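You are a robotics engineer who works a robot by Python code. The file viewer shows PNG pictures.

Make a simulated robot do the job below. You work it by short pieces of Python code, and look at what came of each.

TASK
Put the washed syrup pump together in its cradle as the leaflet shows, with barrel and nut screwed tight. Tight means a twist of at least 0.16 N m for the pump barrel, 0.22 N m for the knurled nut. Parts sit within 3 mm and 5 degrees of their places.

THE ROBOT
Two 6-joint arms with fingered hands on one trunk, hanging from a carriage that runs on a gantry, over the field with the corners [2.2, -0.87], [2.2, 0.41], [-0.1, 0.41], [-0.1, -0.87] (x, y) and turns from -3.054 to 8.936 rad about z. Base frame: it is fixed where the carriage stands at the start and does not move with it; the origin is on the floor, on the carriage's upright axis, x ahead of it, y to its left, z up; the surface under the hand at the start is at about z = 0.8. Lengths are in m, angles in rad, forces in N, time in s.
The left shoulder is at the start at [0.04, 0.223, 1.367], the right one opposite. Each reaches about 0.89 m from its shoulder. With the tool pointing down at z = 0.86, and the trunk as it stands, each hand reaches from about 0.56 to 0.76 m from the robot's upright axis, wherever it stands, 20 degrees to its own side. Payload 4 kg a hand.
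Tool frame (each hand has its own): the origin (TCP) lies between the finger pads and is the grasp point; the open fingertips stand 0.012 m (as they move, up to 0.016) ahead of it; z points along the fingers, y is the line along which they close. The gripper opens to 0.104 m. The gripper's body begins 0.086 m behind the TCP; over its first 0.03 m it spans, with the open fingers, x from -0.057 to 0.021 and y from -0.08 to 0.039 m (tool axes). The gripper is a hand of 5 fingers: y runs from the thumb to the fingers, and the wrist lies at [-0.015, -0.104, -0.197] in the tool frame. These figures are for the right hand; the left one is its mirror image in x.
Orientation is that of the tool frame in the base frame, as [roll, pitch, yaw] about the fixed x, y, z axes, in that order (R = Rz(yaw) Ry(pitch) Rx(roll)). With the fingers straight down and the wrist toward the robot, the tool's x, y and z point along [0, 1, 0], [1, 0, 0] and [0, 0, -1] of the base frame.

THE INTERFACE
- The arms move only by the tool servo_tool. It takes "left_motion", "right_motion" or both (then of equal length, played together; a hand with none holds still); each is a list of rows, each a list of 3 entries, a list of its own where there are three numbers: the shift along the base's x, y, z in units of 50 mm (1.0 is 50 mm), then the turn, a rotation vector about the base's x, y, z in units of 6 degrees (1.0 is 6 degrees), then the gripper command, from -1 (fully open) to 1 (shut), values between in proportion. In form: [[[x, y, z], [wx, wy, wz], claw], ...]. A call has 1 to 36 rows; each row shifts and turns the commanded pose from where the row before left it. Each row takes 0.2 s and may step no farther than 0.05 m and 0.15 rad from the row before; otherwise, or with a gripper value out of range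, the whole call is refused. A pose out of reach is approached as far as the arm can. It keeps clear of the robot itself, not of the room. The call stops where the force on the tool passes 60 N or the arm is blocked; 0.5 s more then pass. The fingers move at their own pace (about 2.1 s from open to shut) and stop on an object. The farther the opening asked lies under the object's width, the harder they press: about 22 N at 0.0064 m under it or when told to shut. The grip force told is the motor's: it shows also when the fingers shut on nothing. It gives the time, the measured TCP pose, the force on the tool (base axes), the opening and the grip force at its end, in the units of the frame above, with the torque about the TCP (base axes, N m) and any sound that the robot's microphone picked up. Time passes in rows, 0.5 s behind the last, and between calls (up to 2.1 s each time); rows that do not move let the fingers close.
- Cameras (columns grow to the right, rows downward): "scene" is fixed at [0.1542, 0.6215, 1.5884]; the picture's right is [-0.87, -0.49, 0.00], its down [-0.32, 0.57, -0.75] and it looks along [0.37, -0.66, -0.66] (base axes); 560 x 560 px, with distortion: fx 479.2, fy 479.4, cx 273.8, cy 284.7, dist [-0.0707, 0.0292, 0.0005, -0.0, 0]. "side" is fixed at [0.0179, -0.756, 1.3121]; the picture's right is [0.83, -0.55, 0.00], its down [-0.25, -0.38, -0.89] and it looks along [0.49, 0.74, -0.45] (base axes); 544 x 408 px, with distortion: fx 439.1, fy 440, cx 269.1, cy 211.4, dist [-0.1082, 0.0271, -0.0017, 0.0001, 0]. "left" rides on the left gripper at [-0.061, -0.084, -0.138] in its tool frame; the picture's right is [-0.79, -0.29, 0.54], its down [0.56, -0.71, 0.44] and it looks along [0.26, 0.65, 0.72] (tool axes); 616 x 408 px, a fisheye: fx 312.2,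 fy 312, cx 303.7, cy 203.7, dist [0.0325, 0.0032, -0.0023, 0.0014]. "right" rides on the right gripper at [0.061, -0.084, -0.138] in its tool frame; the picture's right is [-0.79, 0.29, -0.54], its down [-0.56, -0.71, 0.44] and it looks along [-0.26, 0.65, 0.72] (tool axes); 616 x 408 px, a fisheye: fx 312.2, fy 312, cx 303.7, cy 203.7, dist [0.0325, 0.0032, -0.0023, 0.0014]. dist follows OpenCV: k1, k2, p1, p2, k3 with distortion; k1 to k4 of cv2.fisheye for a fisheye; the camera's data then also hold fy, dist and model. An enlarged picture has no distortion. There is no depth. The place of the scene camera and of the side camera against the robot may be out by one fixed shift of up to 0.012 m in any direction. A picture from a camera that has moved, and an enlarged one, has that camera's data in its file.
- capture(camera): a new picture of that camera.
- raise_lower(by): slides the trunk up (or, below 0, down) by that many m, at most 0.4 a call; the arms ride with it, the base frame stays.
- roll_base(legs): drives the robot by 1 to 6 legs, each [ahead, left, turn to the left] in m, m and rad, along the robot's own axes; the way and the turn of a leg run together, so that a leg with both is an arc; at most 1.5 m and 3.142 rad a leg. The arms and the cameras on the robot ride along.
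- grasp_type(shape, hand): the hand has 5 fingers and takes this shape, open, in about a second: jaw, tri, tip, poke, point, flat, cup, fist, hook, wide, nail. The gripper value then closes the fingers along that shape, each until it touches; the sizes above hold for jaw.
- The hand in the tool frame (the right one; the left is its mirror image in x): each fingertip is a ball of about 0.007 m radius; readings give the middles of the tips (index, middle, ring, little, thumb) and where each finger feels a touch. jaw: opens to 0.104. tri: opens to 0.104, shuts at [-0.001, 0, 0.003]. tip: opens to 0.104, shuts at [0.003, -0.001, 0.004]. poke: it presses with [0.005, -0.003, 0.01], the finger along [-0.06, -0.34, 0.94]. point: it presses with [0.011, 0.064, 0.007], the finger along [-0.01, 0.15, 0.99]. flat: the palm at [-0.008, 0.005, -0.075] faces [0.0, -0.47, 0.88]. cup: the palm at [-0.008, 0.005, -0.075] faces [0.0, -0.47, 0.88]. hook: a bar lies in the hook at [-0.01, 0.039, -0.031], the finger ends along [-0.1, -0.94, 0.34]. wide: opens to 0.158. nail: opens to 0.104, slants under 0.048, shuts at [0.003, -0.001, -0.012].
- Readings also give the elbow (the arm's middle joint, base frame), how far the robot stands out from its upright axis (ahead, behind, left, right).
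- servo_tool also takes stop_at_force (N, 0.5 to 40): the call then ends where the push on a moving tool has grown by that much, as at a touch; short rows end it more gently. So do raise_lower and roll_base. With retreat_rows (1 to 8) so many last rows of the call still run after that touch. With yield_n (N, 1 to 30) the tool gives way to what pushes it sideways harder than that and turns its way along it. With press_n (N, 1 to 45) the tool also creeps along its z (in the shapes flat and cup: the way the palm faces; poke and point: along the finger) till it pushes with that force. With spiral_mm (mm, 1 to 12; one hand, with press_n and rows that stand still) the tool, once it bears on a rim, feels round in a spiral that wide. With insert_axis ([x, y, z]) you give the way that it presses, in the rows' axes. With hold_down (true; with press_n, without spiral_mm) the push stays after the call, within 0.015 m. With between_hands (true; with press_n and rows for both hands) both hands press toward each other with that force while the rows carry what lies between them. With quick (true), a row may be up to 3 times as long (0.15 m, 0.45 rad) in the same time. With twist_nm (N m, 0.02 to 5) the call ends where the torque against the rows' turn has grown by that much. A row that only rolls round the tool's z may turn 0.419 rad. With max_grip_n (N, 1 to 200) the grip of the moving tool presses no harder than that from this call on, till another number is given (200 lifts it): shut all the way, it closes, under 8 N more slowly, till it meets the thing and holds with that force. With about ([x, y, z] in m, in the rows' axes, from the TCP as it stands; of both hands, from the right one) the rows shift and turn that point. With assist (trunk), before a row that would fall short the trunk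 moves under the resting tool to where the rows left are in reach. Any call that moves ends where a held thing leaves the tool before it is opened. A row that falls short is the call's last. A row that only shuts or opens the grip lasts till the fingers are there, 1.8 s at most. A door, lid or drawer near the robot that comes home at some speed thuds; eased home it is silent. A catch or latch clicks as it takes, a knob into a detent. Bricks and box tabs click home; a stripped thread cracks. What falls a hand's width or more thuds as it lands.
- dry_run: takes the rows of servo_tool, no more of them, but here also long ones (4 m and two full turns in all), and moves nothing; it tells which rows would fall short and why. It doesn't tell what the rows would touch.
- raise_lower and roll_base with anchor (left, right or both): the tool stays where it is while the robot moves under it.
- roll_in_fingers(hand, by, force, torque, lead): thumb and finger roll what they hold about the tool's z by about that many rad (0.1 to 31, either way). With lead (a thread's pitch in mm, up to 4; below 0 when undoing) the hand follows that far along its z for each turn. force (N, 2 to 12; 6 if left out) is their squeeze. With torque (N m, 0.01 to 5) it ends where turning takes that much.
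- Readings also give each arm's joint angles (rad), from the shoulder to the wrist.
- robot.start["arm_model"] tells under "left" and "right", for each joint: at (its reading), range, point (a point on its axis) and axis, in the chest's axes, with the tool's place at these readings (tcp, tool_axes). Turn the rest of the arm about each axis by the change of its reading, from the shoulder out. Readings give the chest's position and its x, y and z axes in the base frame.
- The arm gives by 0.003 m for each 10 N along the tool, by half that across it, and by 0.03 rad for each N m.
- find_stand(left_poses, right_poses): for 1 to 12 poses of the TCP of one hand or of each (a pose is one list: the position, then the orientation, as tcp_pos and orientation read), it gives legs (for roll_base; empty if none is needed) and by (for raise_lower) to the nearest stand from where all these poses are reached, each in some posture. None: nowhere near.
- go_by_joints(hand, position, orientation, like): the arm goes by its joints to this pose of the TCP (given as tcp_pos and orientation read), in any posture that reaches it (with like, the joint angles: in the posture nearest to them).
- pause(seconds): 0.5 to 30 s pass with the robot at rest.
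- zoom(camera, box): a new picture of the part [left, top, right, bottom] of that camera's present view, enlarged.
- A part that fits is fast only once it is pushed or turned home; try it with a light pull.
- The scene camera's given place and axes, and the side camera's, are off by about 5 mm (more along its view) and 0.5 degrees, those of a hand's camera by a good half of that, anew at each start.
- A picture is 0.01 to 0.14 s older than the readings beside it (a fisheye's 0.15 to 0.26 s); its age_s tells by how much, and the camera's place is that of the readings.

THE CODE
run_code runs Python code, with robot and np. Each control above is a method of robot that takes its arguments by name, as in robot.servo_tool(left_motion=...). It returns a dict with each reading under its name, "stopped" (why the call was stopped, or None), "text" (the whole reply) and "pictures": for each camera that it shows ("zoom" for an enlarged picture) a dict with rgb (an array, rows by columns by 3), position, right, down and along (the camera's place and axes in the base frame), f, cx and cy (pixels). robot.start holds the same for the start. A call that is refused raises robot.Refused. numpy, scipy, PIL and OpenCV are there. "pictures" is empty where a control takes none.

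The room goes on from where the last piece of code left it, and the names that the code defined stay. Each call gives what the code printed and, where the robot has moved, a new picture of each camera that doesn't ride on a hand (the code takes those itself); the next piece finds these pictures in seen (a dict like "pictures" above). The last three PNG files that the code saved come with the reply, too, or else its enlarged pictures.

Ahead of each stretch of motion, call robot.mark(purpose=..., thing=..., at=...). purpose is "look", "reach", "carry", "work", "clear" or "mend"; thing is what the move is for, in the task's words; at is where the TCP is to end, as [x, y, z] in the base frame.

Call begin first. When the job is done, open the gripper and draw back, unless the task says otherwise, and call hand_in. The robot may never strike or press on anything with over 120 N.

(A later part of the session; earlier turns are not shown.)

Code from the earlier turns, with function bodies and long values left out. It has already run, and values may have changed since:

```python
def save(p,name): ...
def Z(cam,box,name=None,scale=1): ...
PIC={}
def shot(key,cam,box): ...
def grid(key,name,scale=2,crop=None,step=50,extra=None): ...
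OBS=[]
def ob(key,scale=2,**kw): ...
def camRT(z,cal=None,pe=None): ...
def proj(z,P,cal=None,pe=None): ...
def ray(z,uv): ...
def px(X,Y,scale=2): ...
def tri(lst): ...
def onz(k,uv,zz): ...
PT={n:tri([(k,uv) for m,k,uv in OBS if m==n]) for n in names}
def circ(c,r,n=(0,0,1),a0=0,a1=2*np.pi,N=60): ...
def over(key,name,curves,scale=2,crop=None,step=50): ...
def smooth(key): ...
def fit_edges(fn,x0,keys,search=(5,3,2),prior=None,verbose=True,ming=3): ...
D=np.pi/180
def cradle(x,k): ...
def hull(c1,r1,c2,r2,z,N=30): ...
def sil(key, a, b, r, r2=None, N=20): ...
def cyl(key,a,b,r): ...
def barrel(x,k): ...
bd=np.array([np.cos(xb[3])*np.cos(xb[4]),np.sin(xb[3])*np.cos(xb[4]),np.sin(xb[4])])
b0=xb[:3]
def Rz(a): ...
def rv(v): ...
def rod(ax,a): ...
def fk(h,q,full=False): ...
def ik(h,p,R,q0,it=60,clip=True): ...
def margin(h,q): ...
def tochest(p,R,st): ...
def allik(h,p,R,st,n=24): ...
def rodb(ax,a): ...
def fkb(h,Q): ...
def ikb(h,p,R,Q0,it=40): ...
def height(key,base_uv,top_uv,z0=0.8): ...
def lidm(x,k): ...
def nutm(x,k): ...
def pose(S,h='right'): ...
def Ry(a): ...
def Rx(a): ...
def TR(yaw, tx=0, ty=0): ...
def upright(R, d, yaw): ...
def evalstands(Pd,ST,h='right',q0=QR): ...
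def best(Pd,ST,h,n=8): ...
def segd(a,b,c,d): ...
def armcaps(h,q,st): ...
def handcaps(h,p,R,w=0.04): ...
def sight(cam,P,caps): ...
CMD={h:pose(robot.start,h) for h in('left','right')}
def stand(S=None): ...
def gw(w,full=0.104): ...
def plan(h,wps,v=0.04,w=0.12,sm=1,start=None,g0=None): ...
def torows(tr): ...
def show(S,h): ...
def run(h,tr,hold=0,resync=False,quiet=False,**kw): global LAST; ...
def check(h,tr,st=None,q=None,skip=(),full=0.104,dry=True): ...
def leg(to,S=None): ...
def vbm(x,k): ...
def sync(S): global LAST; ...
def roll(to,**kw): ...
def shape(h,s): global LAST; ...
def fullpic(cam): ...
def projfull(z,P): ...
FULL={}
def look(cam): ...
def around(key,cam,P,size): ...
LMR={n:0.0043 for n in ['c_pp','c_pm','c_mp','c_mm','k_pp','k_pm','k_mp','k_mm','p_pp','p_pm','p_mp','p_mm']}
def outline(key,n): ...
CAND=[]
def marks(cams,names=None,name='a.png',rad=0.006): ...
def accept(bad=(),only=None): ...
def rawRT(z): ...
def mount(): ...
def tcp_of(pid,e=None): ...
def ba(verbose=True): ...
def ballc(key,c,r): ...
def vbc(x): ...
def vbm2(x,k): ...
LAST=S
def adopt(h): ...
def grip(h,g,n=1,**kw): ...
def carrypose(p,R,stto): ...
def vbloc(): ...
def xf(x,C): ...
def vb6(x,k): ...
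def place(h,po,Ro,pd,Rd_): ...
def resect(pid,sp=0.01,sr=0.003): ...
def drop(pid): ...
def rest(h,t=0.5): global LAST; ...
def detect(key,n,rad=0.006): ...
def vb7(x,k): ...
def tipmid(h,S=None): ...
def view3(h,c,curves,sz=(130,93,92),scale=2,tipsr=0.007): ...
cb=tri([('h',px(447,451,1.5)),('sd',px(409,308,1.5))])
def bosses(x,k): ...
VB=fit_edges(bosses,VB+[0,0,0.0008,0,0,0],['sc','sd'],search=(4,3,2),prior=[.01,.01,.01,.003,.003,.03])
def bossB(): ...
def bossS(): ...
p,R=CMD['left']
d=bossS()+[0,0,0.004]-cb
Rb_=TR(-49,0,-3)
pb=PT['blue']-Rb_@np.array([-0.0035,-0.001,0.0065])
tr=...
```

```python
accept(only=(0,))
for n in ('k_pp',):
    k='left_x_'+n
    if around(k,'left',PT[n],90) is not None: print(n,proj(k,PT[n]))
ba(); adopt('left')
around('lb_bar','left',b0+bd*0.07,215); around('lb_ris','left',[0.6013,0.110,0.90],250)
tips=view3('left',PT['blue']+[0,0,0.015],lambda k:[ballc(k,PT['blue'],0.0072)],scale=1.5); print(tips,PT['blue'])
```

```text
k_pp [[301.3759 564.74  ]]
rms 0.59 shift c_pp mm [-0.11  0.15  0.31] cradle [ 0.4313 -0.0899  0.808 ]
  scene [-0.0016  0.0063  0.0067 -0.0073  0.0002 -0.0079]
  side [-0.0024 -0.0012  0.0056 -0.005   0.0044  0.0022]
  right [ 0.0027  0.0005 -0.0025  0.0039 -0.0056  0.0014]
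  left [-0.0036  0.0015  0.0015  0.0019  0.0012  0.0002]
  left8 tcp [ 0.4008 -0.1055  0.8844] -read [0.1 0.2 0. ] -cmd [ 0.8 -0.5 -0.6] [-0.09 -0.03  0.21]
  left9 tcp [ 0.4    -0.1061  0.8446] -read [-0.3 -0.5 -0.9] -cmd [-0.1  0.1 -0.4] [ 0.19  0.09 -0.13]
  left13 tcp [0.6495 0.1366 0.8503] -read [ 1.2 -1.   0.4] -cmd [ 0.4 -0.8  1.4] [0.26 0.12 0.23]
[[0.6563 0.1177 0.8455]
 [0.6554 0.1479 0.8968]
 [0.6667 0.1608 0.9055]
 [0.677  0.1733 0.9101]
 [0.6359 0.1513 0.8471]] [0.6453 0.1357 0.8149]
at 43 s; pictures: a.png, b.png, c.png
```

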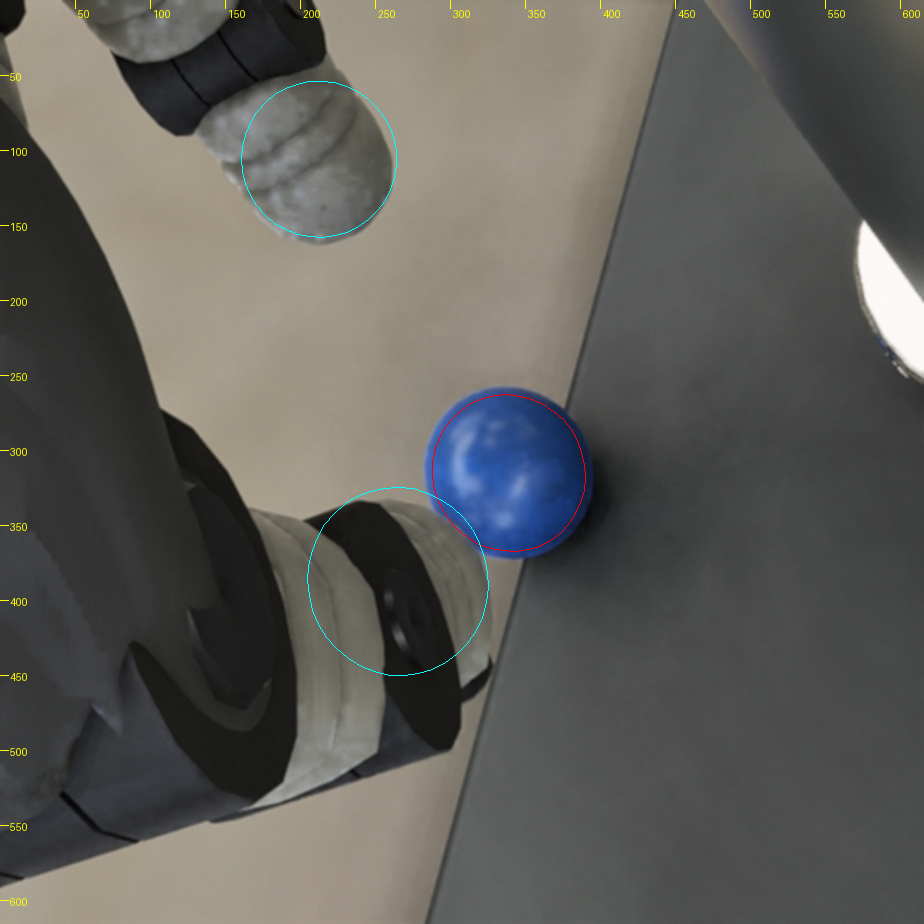

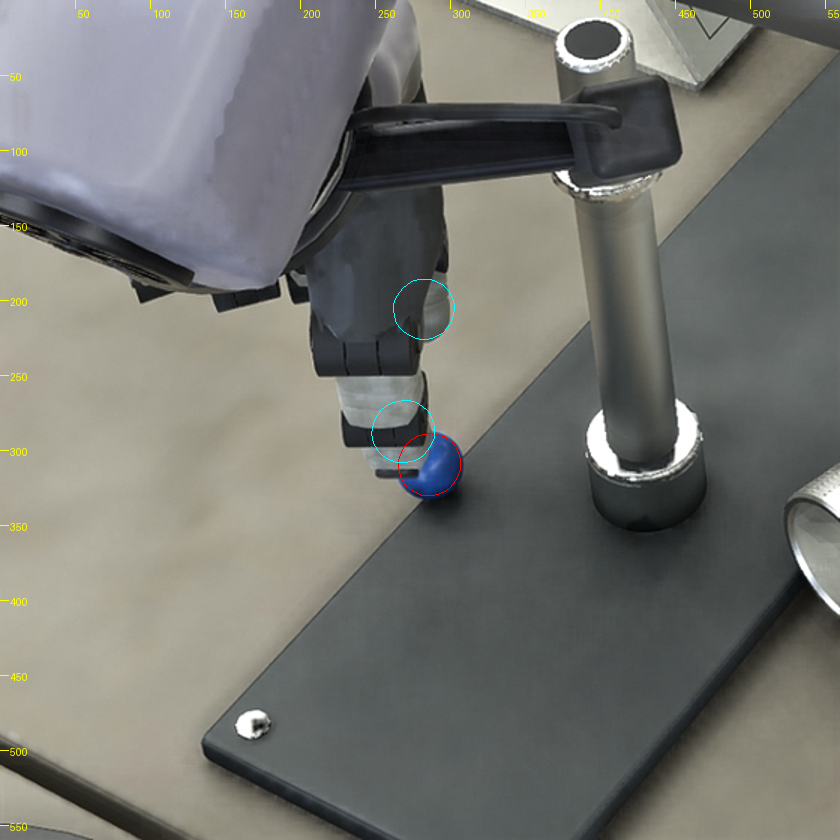

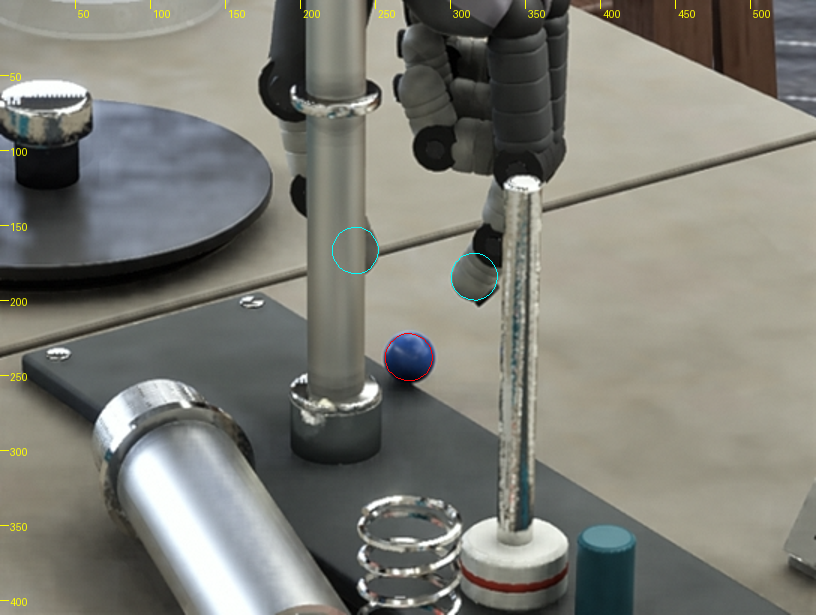

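```python
p,R=CMD['left']; m=(tips[0]+tips[4])/2; d=PT['blue']+[-0.0004,0.0007,0]-m; d[2]=0.8197-p[2]; print(d)
tr=plan('left',[(p+[d[0],d[1],-0.012],None,None,0.006),(p+d,None,None,0.005)],sm=0)
S=run('left',tr,stop_at_force=2.5); rest('left')
look('left'); tips=view3('left',PT['blue']+[0,0,0.005],lambda k:[ballc(k,PT['blue'],0.0079)],scale=1.5)
```

```text
[-0.0012  0.0019 -0.0306]
t=44.5 left p [0.6475 0.1376 0.8195] err mm [-0.8 -0.9 -0.2] deg [-0.13 -0.04  0.08] F [0.3, -0.1, 0.2] T [-0.01, 0.03, -0.02] w 0.023 ff 0.0 stopped None
    ["left joints allow a turn about the tool's z of: [0.175, -2.618]", 'left_touch: [-, -, -, -, [-0.0028, -0.0234, 0.0116]]']
t=45.0 left p [0.6474 0.1378 0.8194] err mm [-0.9 -0.7 -0.3] deg [-0.05  0.03  0.07] F [0.4, -0.3, 0.4] T [0.01, 0.0, 0.0] w 0.0229 ff 0.0 stopped None
    ['left_mean force: [0.04, -0.51, 0.8]', 'left_touch: [-, -, -, -, [-0.0033, -0.024, 0.0124]]']
at 45 s; pictures: scene, side, a.png, b.png, c.png
```

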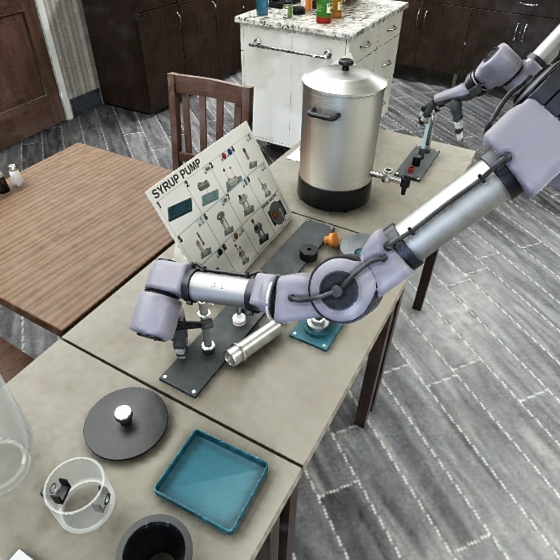

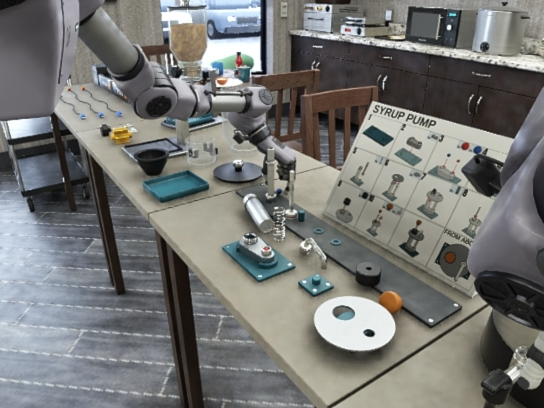

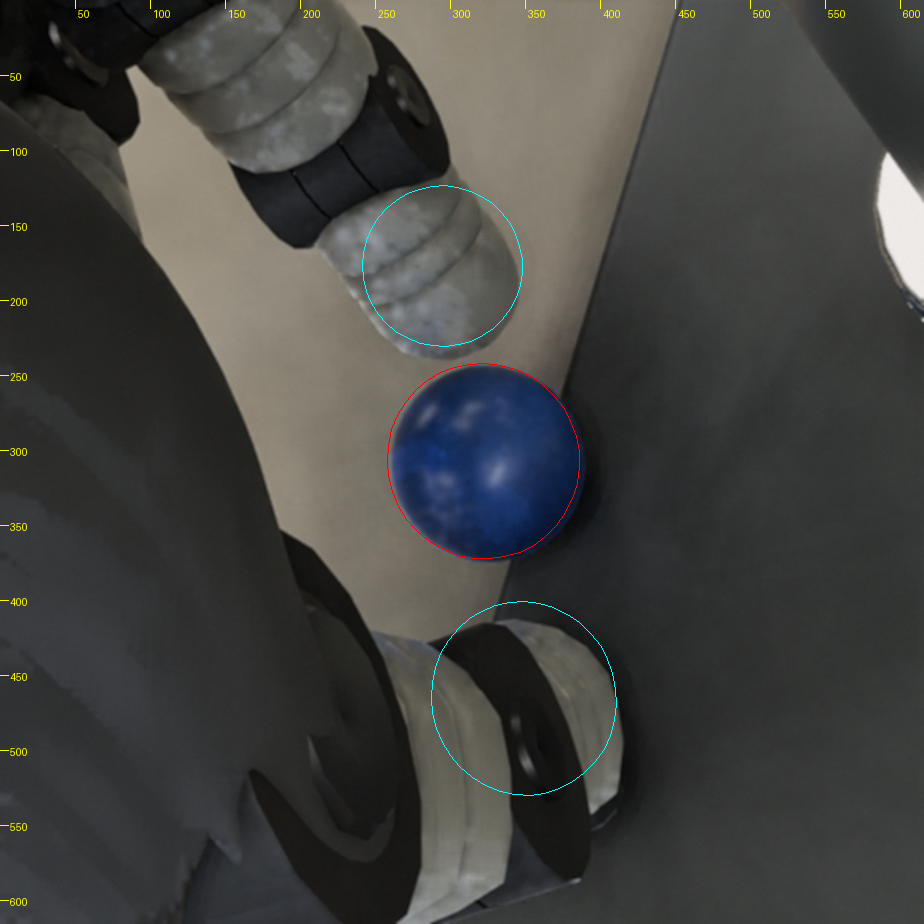

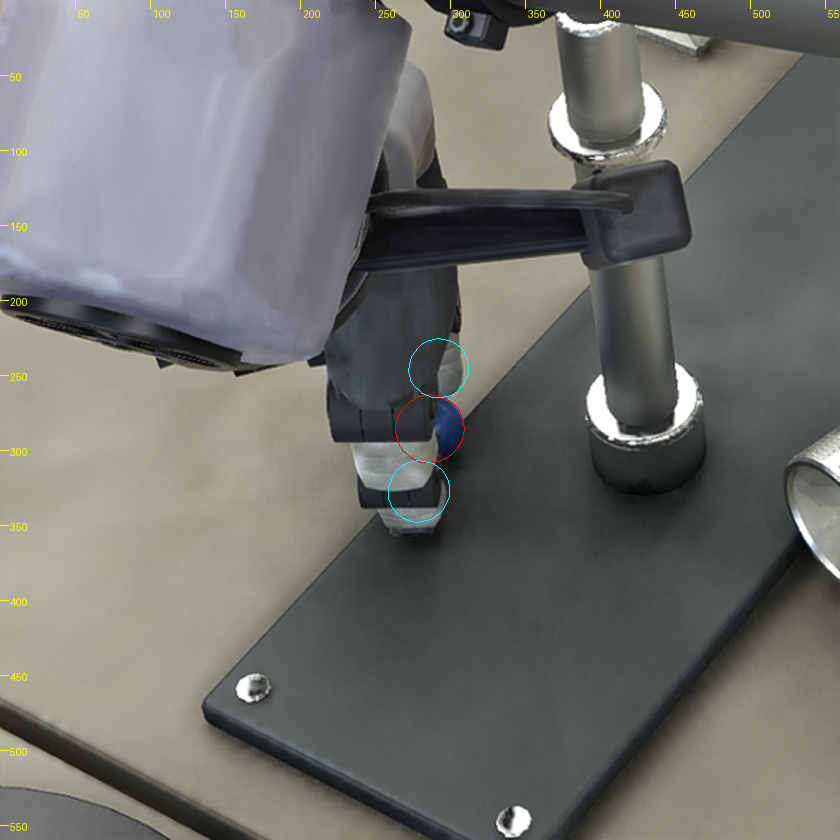

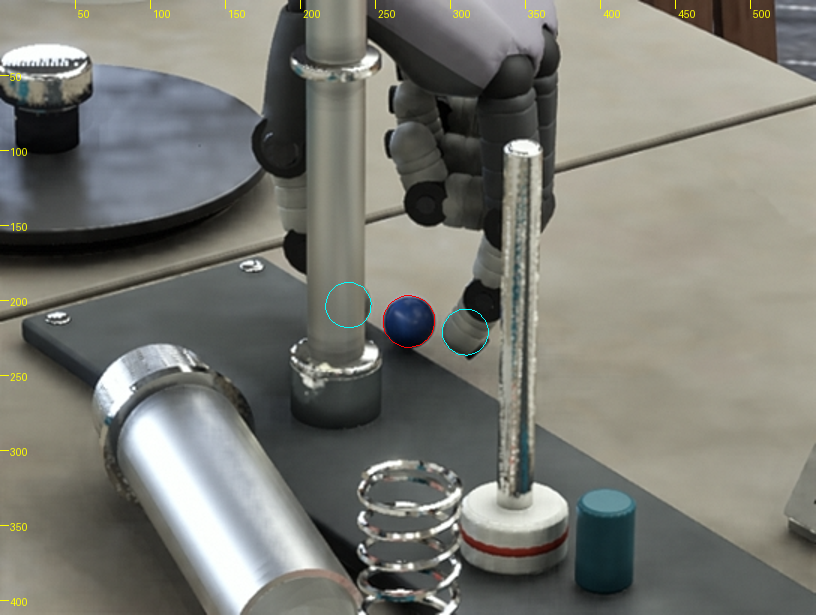

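```python
S=grip('left',1.0,max_grip_n=6); print(S['left_fingertips'])
look('left'); around('h','left',PT['blue'],130); over('h','a.png',[ballc('h',PT['blue'],0.0079)],scale=1.3)
```

```text
t=46.1 left p [0.647  0.1381 0.8193] err mm [-1.3 -0.4 -0.4] deg [0.04 0.11 0.07] F [0.4, 0.1, 1.6] T [-0.01, 0.03, -0.02] w 0.0114 ff 4.0 stopped None
    ["left joints allow a turn about the tool's z of: [0.175, -2.618]", 'left_mean force: [0.31, 0.2, 1.56]', 'left_touch: [[-0.0057, 0.0049, 0.0037], -, -, -, [-0.0024, -0.0116, 0.0053]]']
[[-0.0061, 0.0099, 0.0041], [0.01, -0.0036, -0.0497], [0.026, -0.0066, -0.0574], [0.0418, -0.0108, -0.0628], [-0.0004, -0.0152, 0.0025]]
at 46 s; pictures: scene, side, a.png
```

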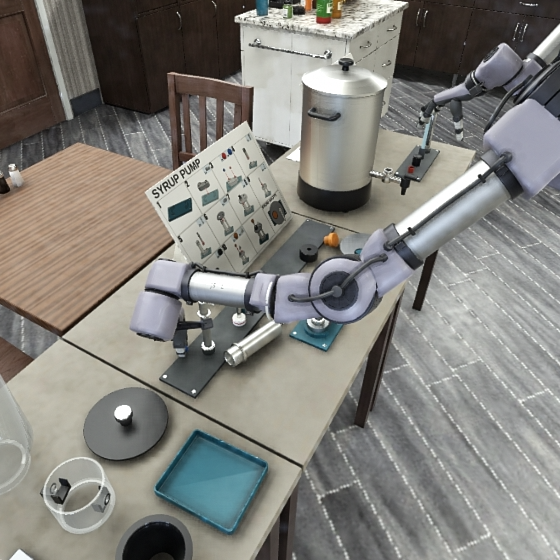

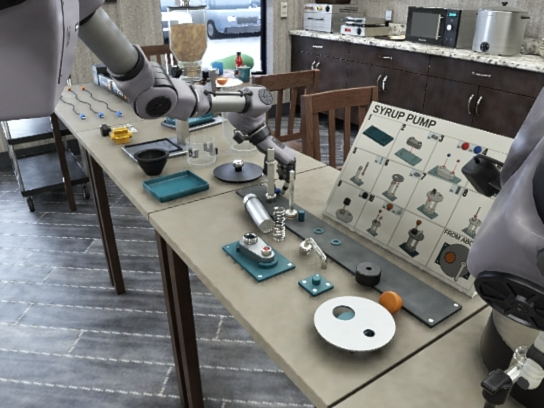

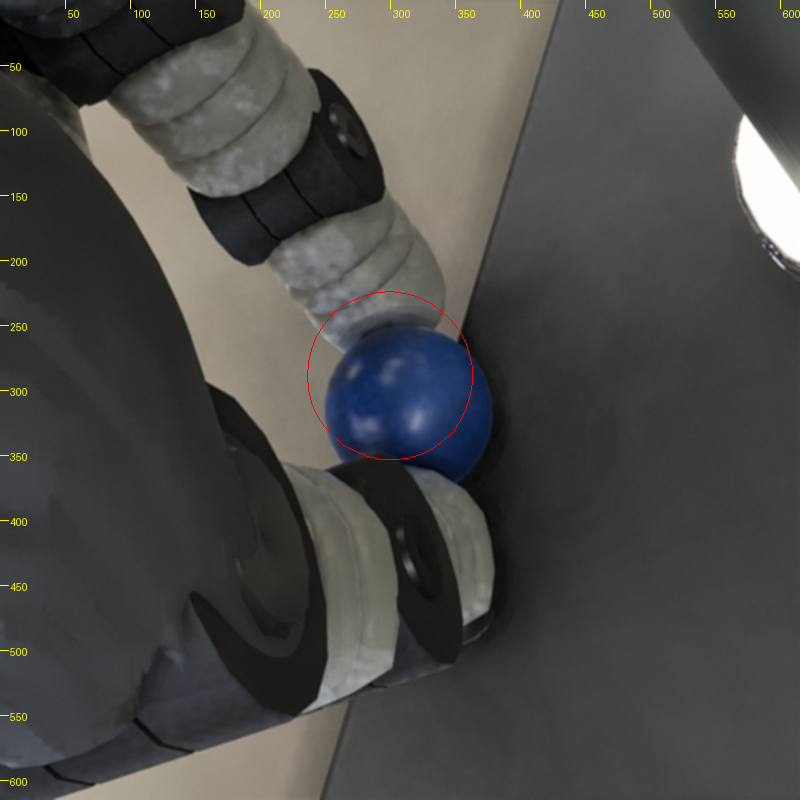

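```python
VB=fit_edges(bosses,VB,['sc','sd'],search=(2,),prior=[1e-5]*6,verbose=False) if False else VB+[0,0.0002,0.0003,0,0,0]
cb_t=np.array([-0.0045,-0.0033,0.0048]); p,R=CMD['left']; Rb2=TR(-49,0,0); pe=bossB()+[0,0,0.014]-Rb2@cb_t
robot.mark(purpose='carry',thing='blue ball',at=(pe-[0,0,0.007]).tolist())
tr=plan('left',[(p+[0.001,0.001,0.012],None,None,0.006),(p+[0.006,0.006,0.12],None,None,0.025),(p+[0.0,0.008,0.175],None,None,0.03),([0.56,0.075,0.995],Rb2,None,0.03),(pe+[0.015,0.015,0.07],None,None,0.03),(pe,None,None,0.02)],sm=2); q=check('left',tr)
S=run('left',tr); rest('left')
marks(['left'],names=['c_pm','c_mp','c_mm','p_pp','p_mp','p_mm','p_pm'],name='d.png'); print([c[0] for c in CAND])
p,R=pose(LAST,'left'); cb=p+R@cb_t
tips=view3('left',cb,lambda k:[ballc(k,cb,0.0079),circ(bossB(),0.015),circ(bossS(),0.01)],sz=(170,93,92),scale=1.5)
```

```text
rows 24 margin 0.25 sv 0.037 ikerr 0.0000 dq 0.14 q [-0.37  0.32  0.    2.13  0.58 -1.15 -0.46] {'riser': (0.023, 'palm1', 0), 'spring': (0.025, 'lit', 24), 'barrel': (0.053, 'lit', 24), 'table': (0.036, 'lit', 0)}
  dry: every row is in reach
left fingertips at the last pose, as now bent (base frame): [[0.439, -0.075, 0.855], [0.443, -0.054, 0.908], [0.452, -0.041, 0.916], [0.462, -0.028, 0.921], [0.427, -0.052, 0.855]]
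t=51.4 left p [ 0.4373 -0.063   0.858 ] err mm [ 0.   0.  -0.8] deg [-0.34  0.16  0.02] F [-1.0, 0.6, 0.4] T [-0.01, 0.03, -0.02] w 0.0114 ff 3.5 stopped None
    ["left joints allow a turn about the tool's z of: [1.396, -1.047]", 'left_touch: [[-0.0056, 0.0047, 0.0038], -, -, -, [-0.002, -0.0088, 0.0036]]']
t=51.9 left p [ 0.4373 -0.063   0.8581] err mm [ 0.   0.  -0.7] deg [-0.34  0.16  0.02] F [0.2, 0.5, -0.4] T [-0.01, 0.02, -0.01] w 0.0124 ff 2.4 stopped None
    ['left_mean force: [0.26, -0.1, 0.33]', 'left_touch: [[-0.0054, 0.0055, 0.004], -, -, -, [-0.0025, -0.0093, 0.0025]]']
['c_pm', 'c_mp', 'c_mm', 'p_pp', 'p_mp', 'p_mm', 'p_pm']
at 52 s; pictures: scene, side, a.png, b.png, c.png
```

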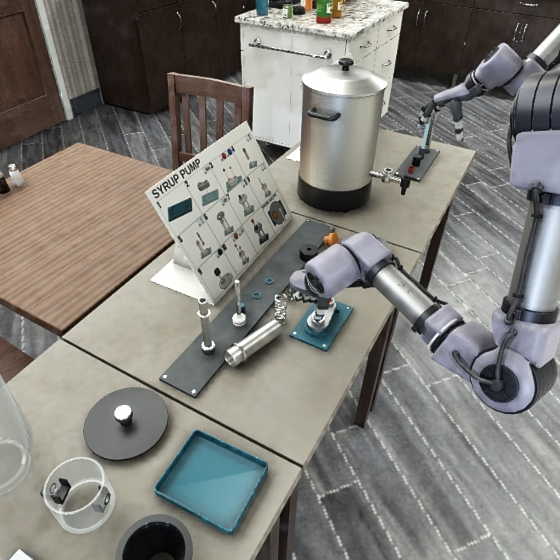

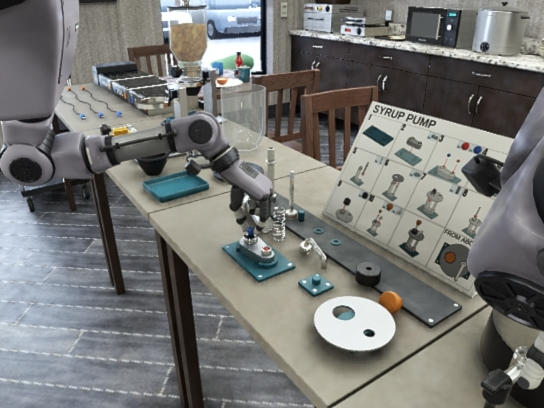

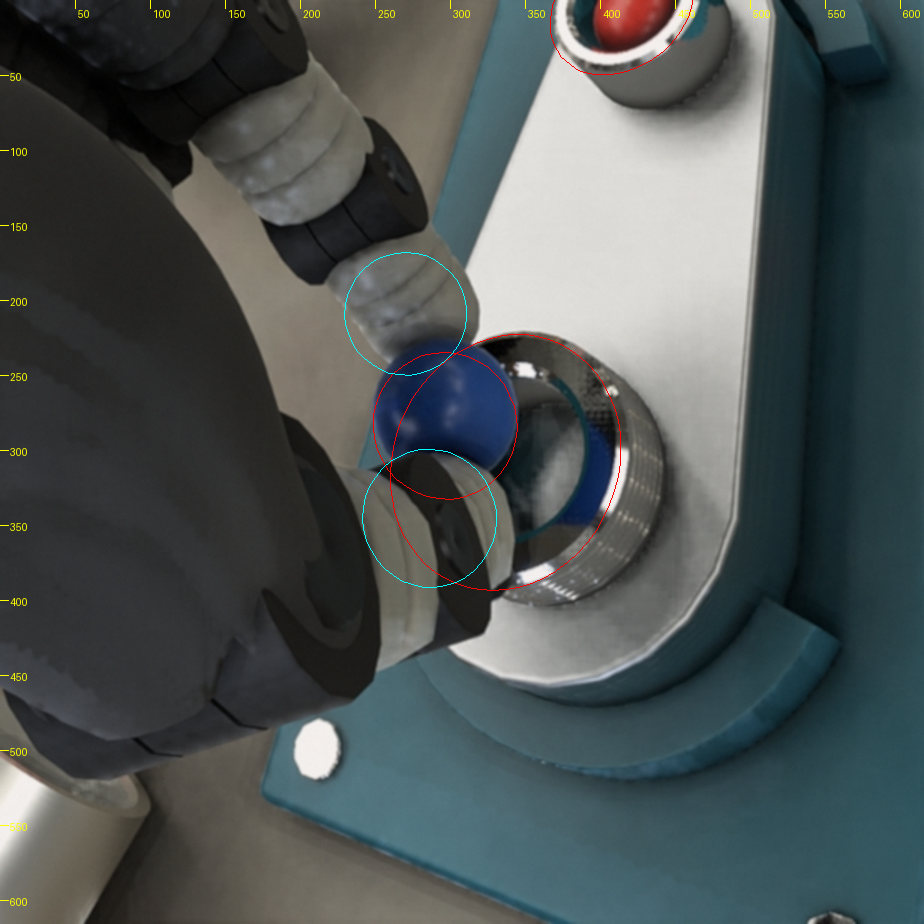

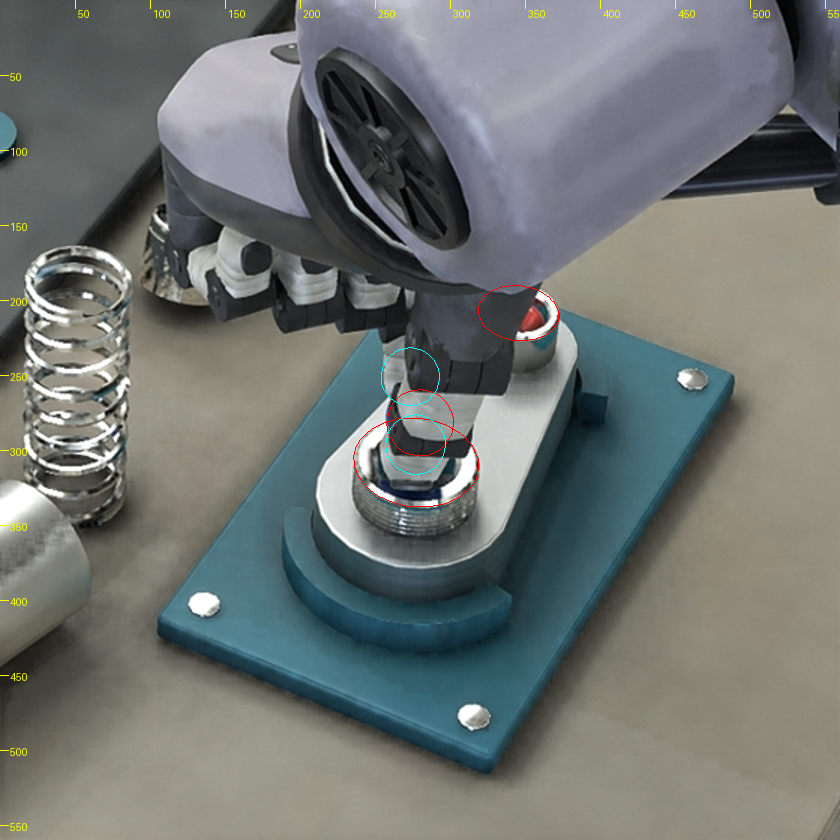

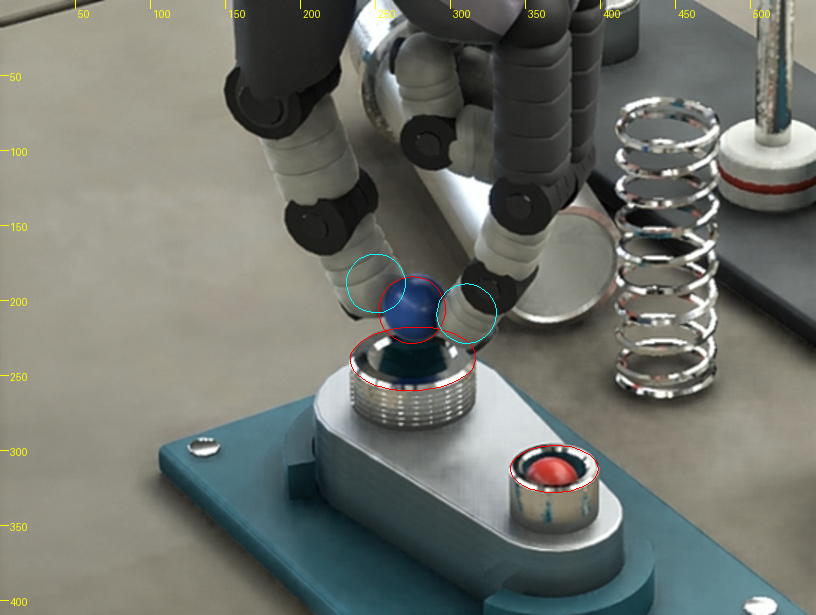

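```python
p,R=CMD['left']
S=run('left',plan('left',[(p+[0,0,-0.004],None,None,0.004)],sm=0))
S=grip('left',gw(0.028))
st=stand(); pk=Rz(st[2])@[0.37,0.34,0]+[st[0],st[1],1.03]; print(pk)
robot.mark(purpose='clear',thing='blue ball',at=pk.tolist())
p,R=CMD['left']
tr=plan('left',[(p+[0,0,0.04],None,None,0.02),(pk,None,-1.0)],sm=2); q=check('left',tr)
S=run('left',tr); rest('left')
look('scene');look('side');look('left')
around('sc','scene',(bossB()+bossS())/2,93); around('sd','side',(bossB()+bossS())/2,92)
grid('sc','a.png',1.6); grid('sd','b.png',1.6); save(FULL['left'],'c.png')
```

```text
t=52.4 left p [ 0.4366 -0.0618  0.8545] err mm [-0.7  1.2 -0.3] deg [-0.25  0.24  0.02] F [0.1, 0.1, -0.7] T [-0.02, 0.01, -0.01] w 0.0124 ff 3.7 stopped None
    ["left joints allow a turn about the tool's z of: [1.396, -1.047]", 'left_touch: [[-0.0066, 0.0053, 0.0045], -, -, -, [-0.0016, -0.0091, 0.002]]']
t=54.0 left p [ 0.4368 -0.0619  0.8549] err mm [-0.5  1.1  0.1] deg [-0.34  0.16  0.02] F [0.0, -0.2, 0.1] T [-0.04, 0.04, -0.02] w 0.0284 ff 0.0 stopped None
    ["left joints allow a turn about the tool's z of: [1.396, -1.047]", 'left_mean force: [0.09, 0.11, -0.22]']
[ 0.4744 -0.0062  1.03  ]
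rows 8 margin 0.09 sv 0.010 ikerr 0.0540 dq 0.47 q [-0.39  1.2   0.    2.42  1.07 -0.92  0.08] {'spring': (0.022, 'lit', 0), 'barrel': (0.049, 'lit', 0)}
  dry: left hand would fall short: row 7, 8 (row 7: the arm can't take that pose from this posture; short by 0.017 m and 0.0 rad; the last pose is in reach with the trunk moved by 0.05 m; with assist the robot looks for a place from which the rows are in reach)
left fingertips at the last pose, as now bent (base frame): [[0.482, -0.026, 1.026], [0.479, 0.003, 1.078], [0.489, 0.016, 1.086], [0.5, 0.029, 1.092], [0.46, 0.01, 1.027]]
t=56.0 left p [ 0.4678 -0.0171  1.0046] err mm [ -6.6 -10.9 -25.4] deg [-0.1   0.06 -0.03] F [0.5, 0.3, -0.3] T [-0.01, 0.03, -0.01] w 0.0719 ff 0.1 stopped None
    ["left hand out of reach, approached as far as the arm can: row 7 (row 7: the arm can't take that pose from this posture; short by 0.017 m and 0.0 rad)", "left joints allow a turn about the tool's z of: [0.349, -2.269]"]
t=56.6 left p [ 0.4681 -0.0167  1.0046] err mm [ -6.3 -10.5 -25.4] deg [-0.03 -0.02 -0.03] F [-0.4, -0.7, -0.3] T [-0.02, -0.04, 0.01] w 0.094 ff 0.0 stopped None
    ['left_mean force: [0.17, -0.29, 0.27]']
at 57 s; pictures: scene, side, a.png, b.png, c.png
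```

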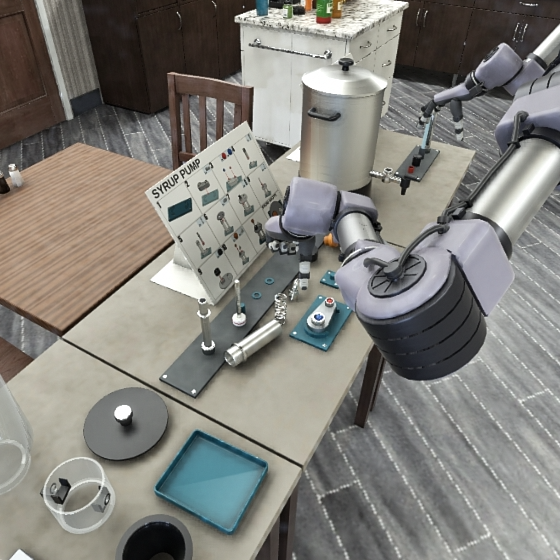

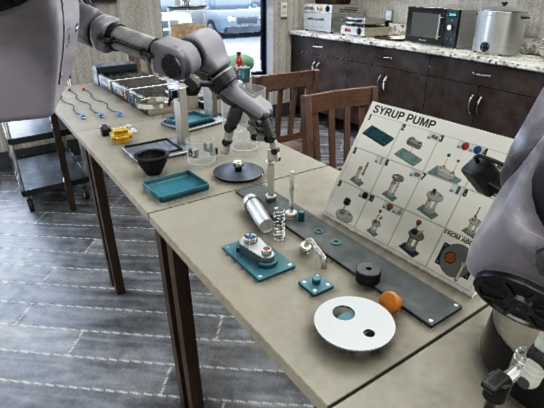

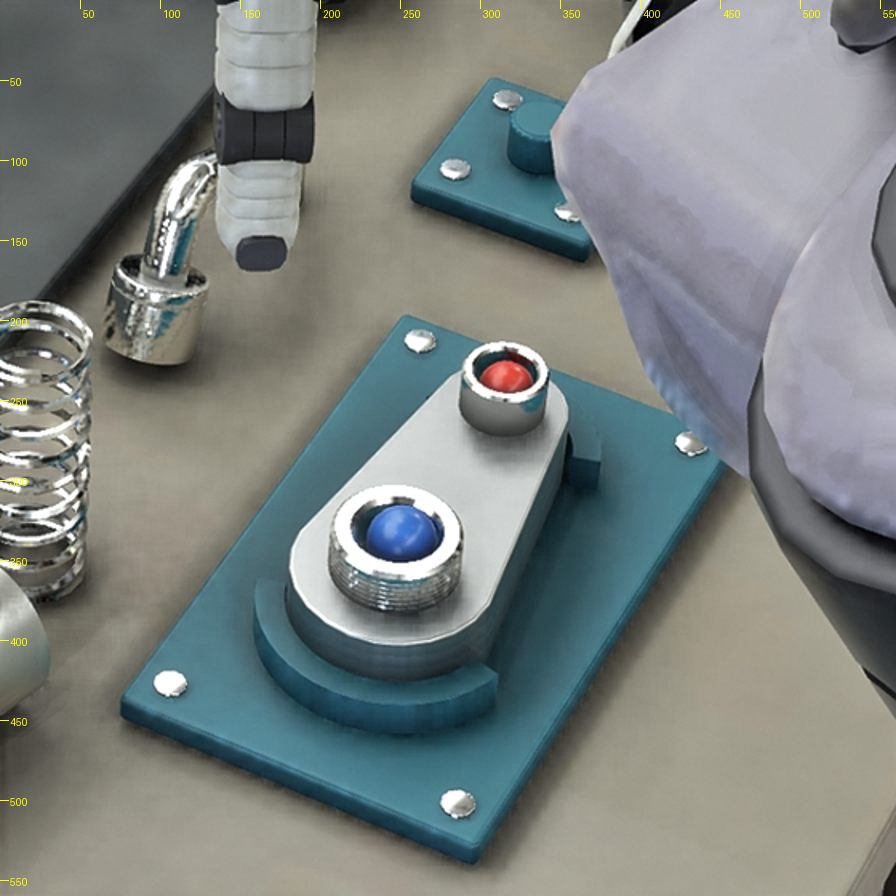

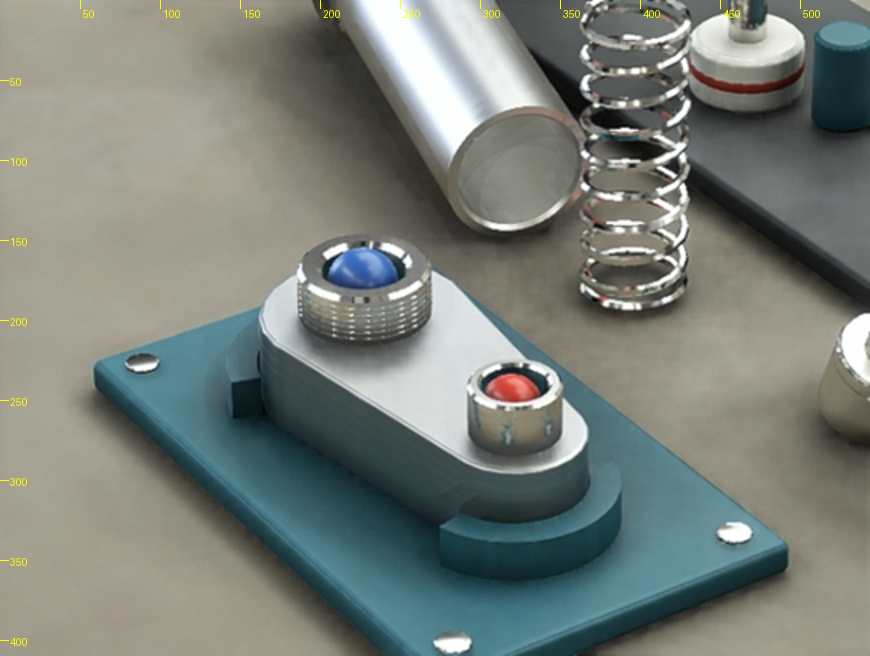

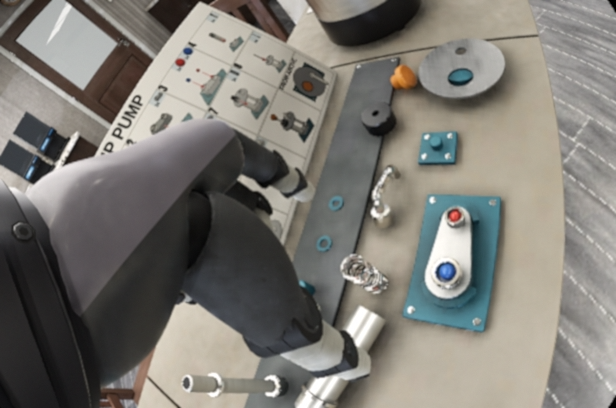

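```python
CMD['left']=pose(LAST,'left')
LMN=list(LMR)
marks(['left'],names=LMN,name='c.png')
around('lb2','left',b0+bd*0.05,130); around('sc_b','scene',b0+bd*0.068,93); around('sd_b','side',b0+bd*0.068,92)
def barrel(x,k,L=None):
    a=x[:3]; d=np.array([np.cos(x[3])*np.cos(x[4]),np.sin(x[3])*np.cos(x[4]),np.sin(x[4])]); r=x[5]; L=x[6]; f=x[7]; rf=x[8]
    cam=camRT(PIC[k])[1]; out=sil(k,a+d*0.004,a+d*0.10,r)
    def vis(c,rr,front):
        C=circ(c,rr,d,N=80); 
        if front: return C
        i=np.argmax((C-c)@(cam-c)); return np.roll(C[:-1],18-i,0)[:37]
    frontb=(cam-a)@d<0; frontt=(cam-a-d*L)@d>0
    if k not in('lb2',): out.append(vis(a+d*0.0005,r,frontb)); out.append(vis(a+d*(L-0.0005),x[9],frontt))
    if k in('lb_bar','sc_b'): out+= [vis(a+d*f,rf,False),vis(a+d*(f+0.004),rf,False)]
    return out
xb=fit_edges(barrel,[0.5075,-0.012,0.818,75*D,0.035,0.018,0.135,0.108,0.022,0.0178],['lb_bar','sc_b','sd_b'],search=(8,6,4,2))
bd=np.array([np.cos(xb[3])*np.cos(xb[4]),np.sin(xb[3])*np.cos(xb[4]),np.sin(xb[4])]); b0=xb[:3]; print(bd,xb[3]/D,xb[4]/D)
over('lb_bar','a.png',barrel(xb,'lb_bar')); over('sc_b','b.png',barrel(xb,'sc_b'))
```

```text
fit [ 0.507  -0.0126  0.8175  1.3082  0.0385  0.0185  0.1362  0.1088  0.0225  0.0177] med res 0.28 571
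[0.2594 0.965  0.0385] 74.95312492716882 2.207035335265016
at 57 s; pictures: c.png, a.png, b.png
```

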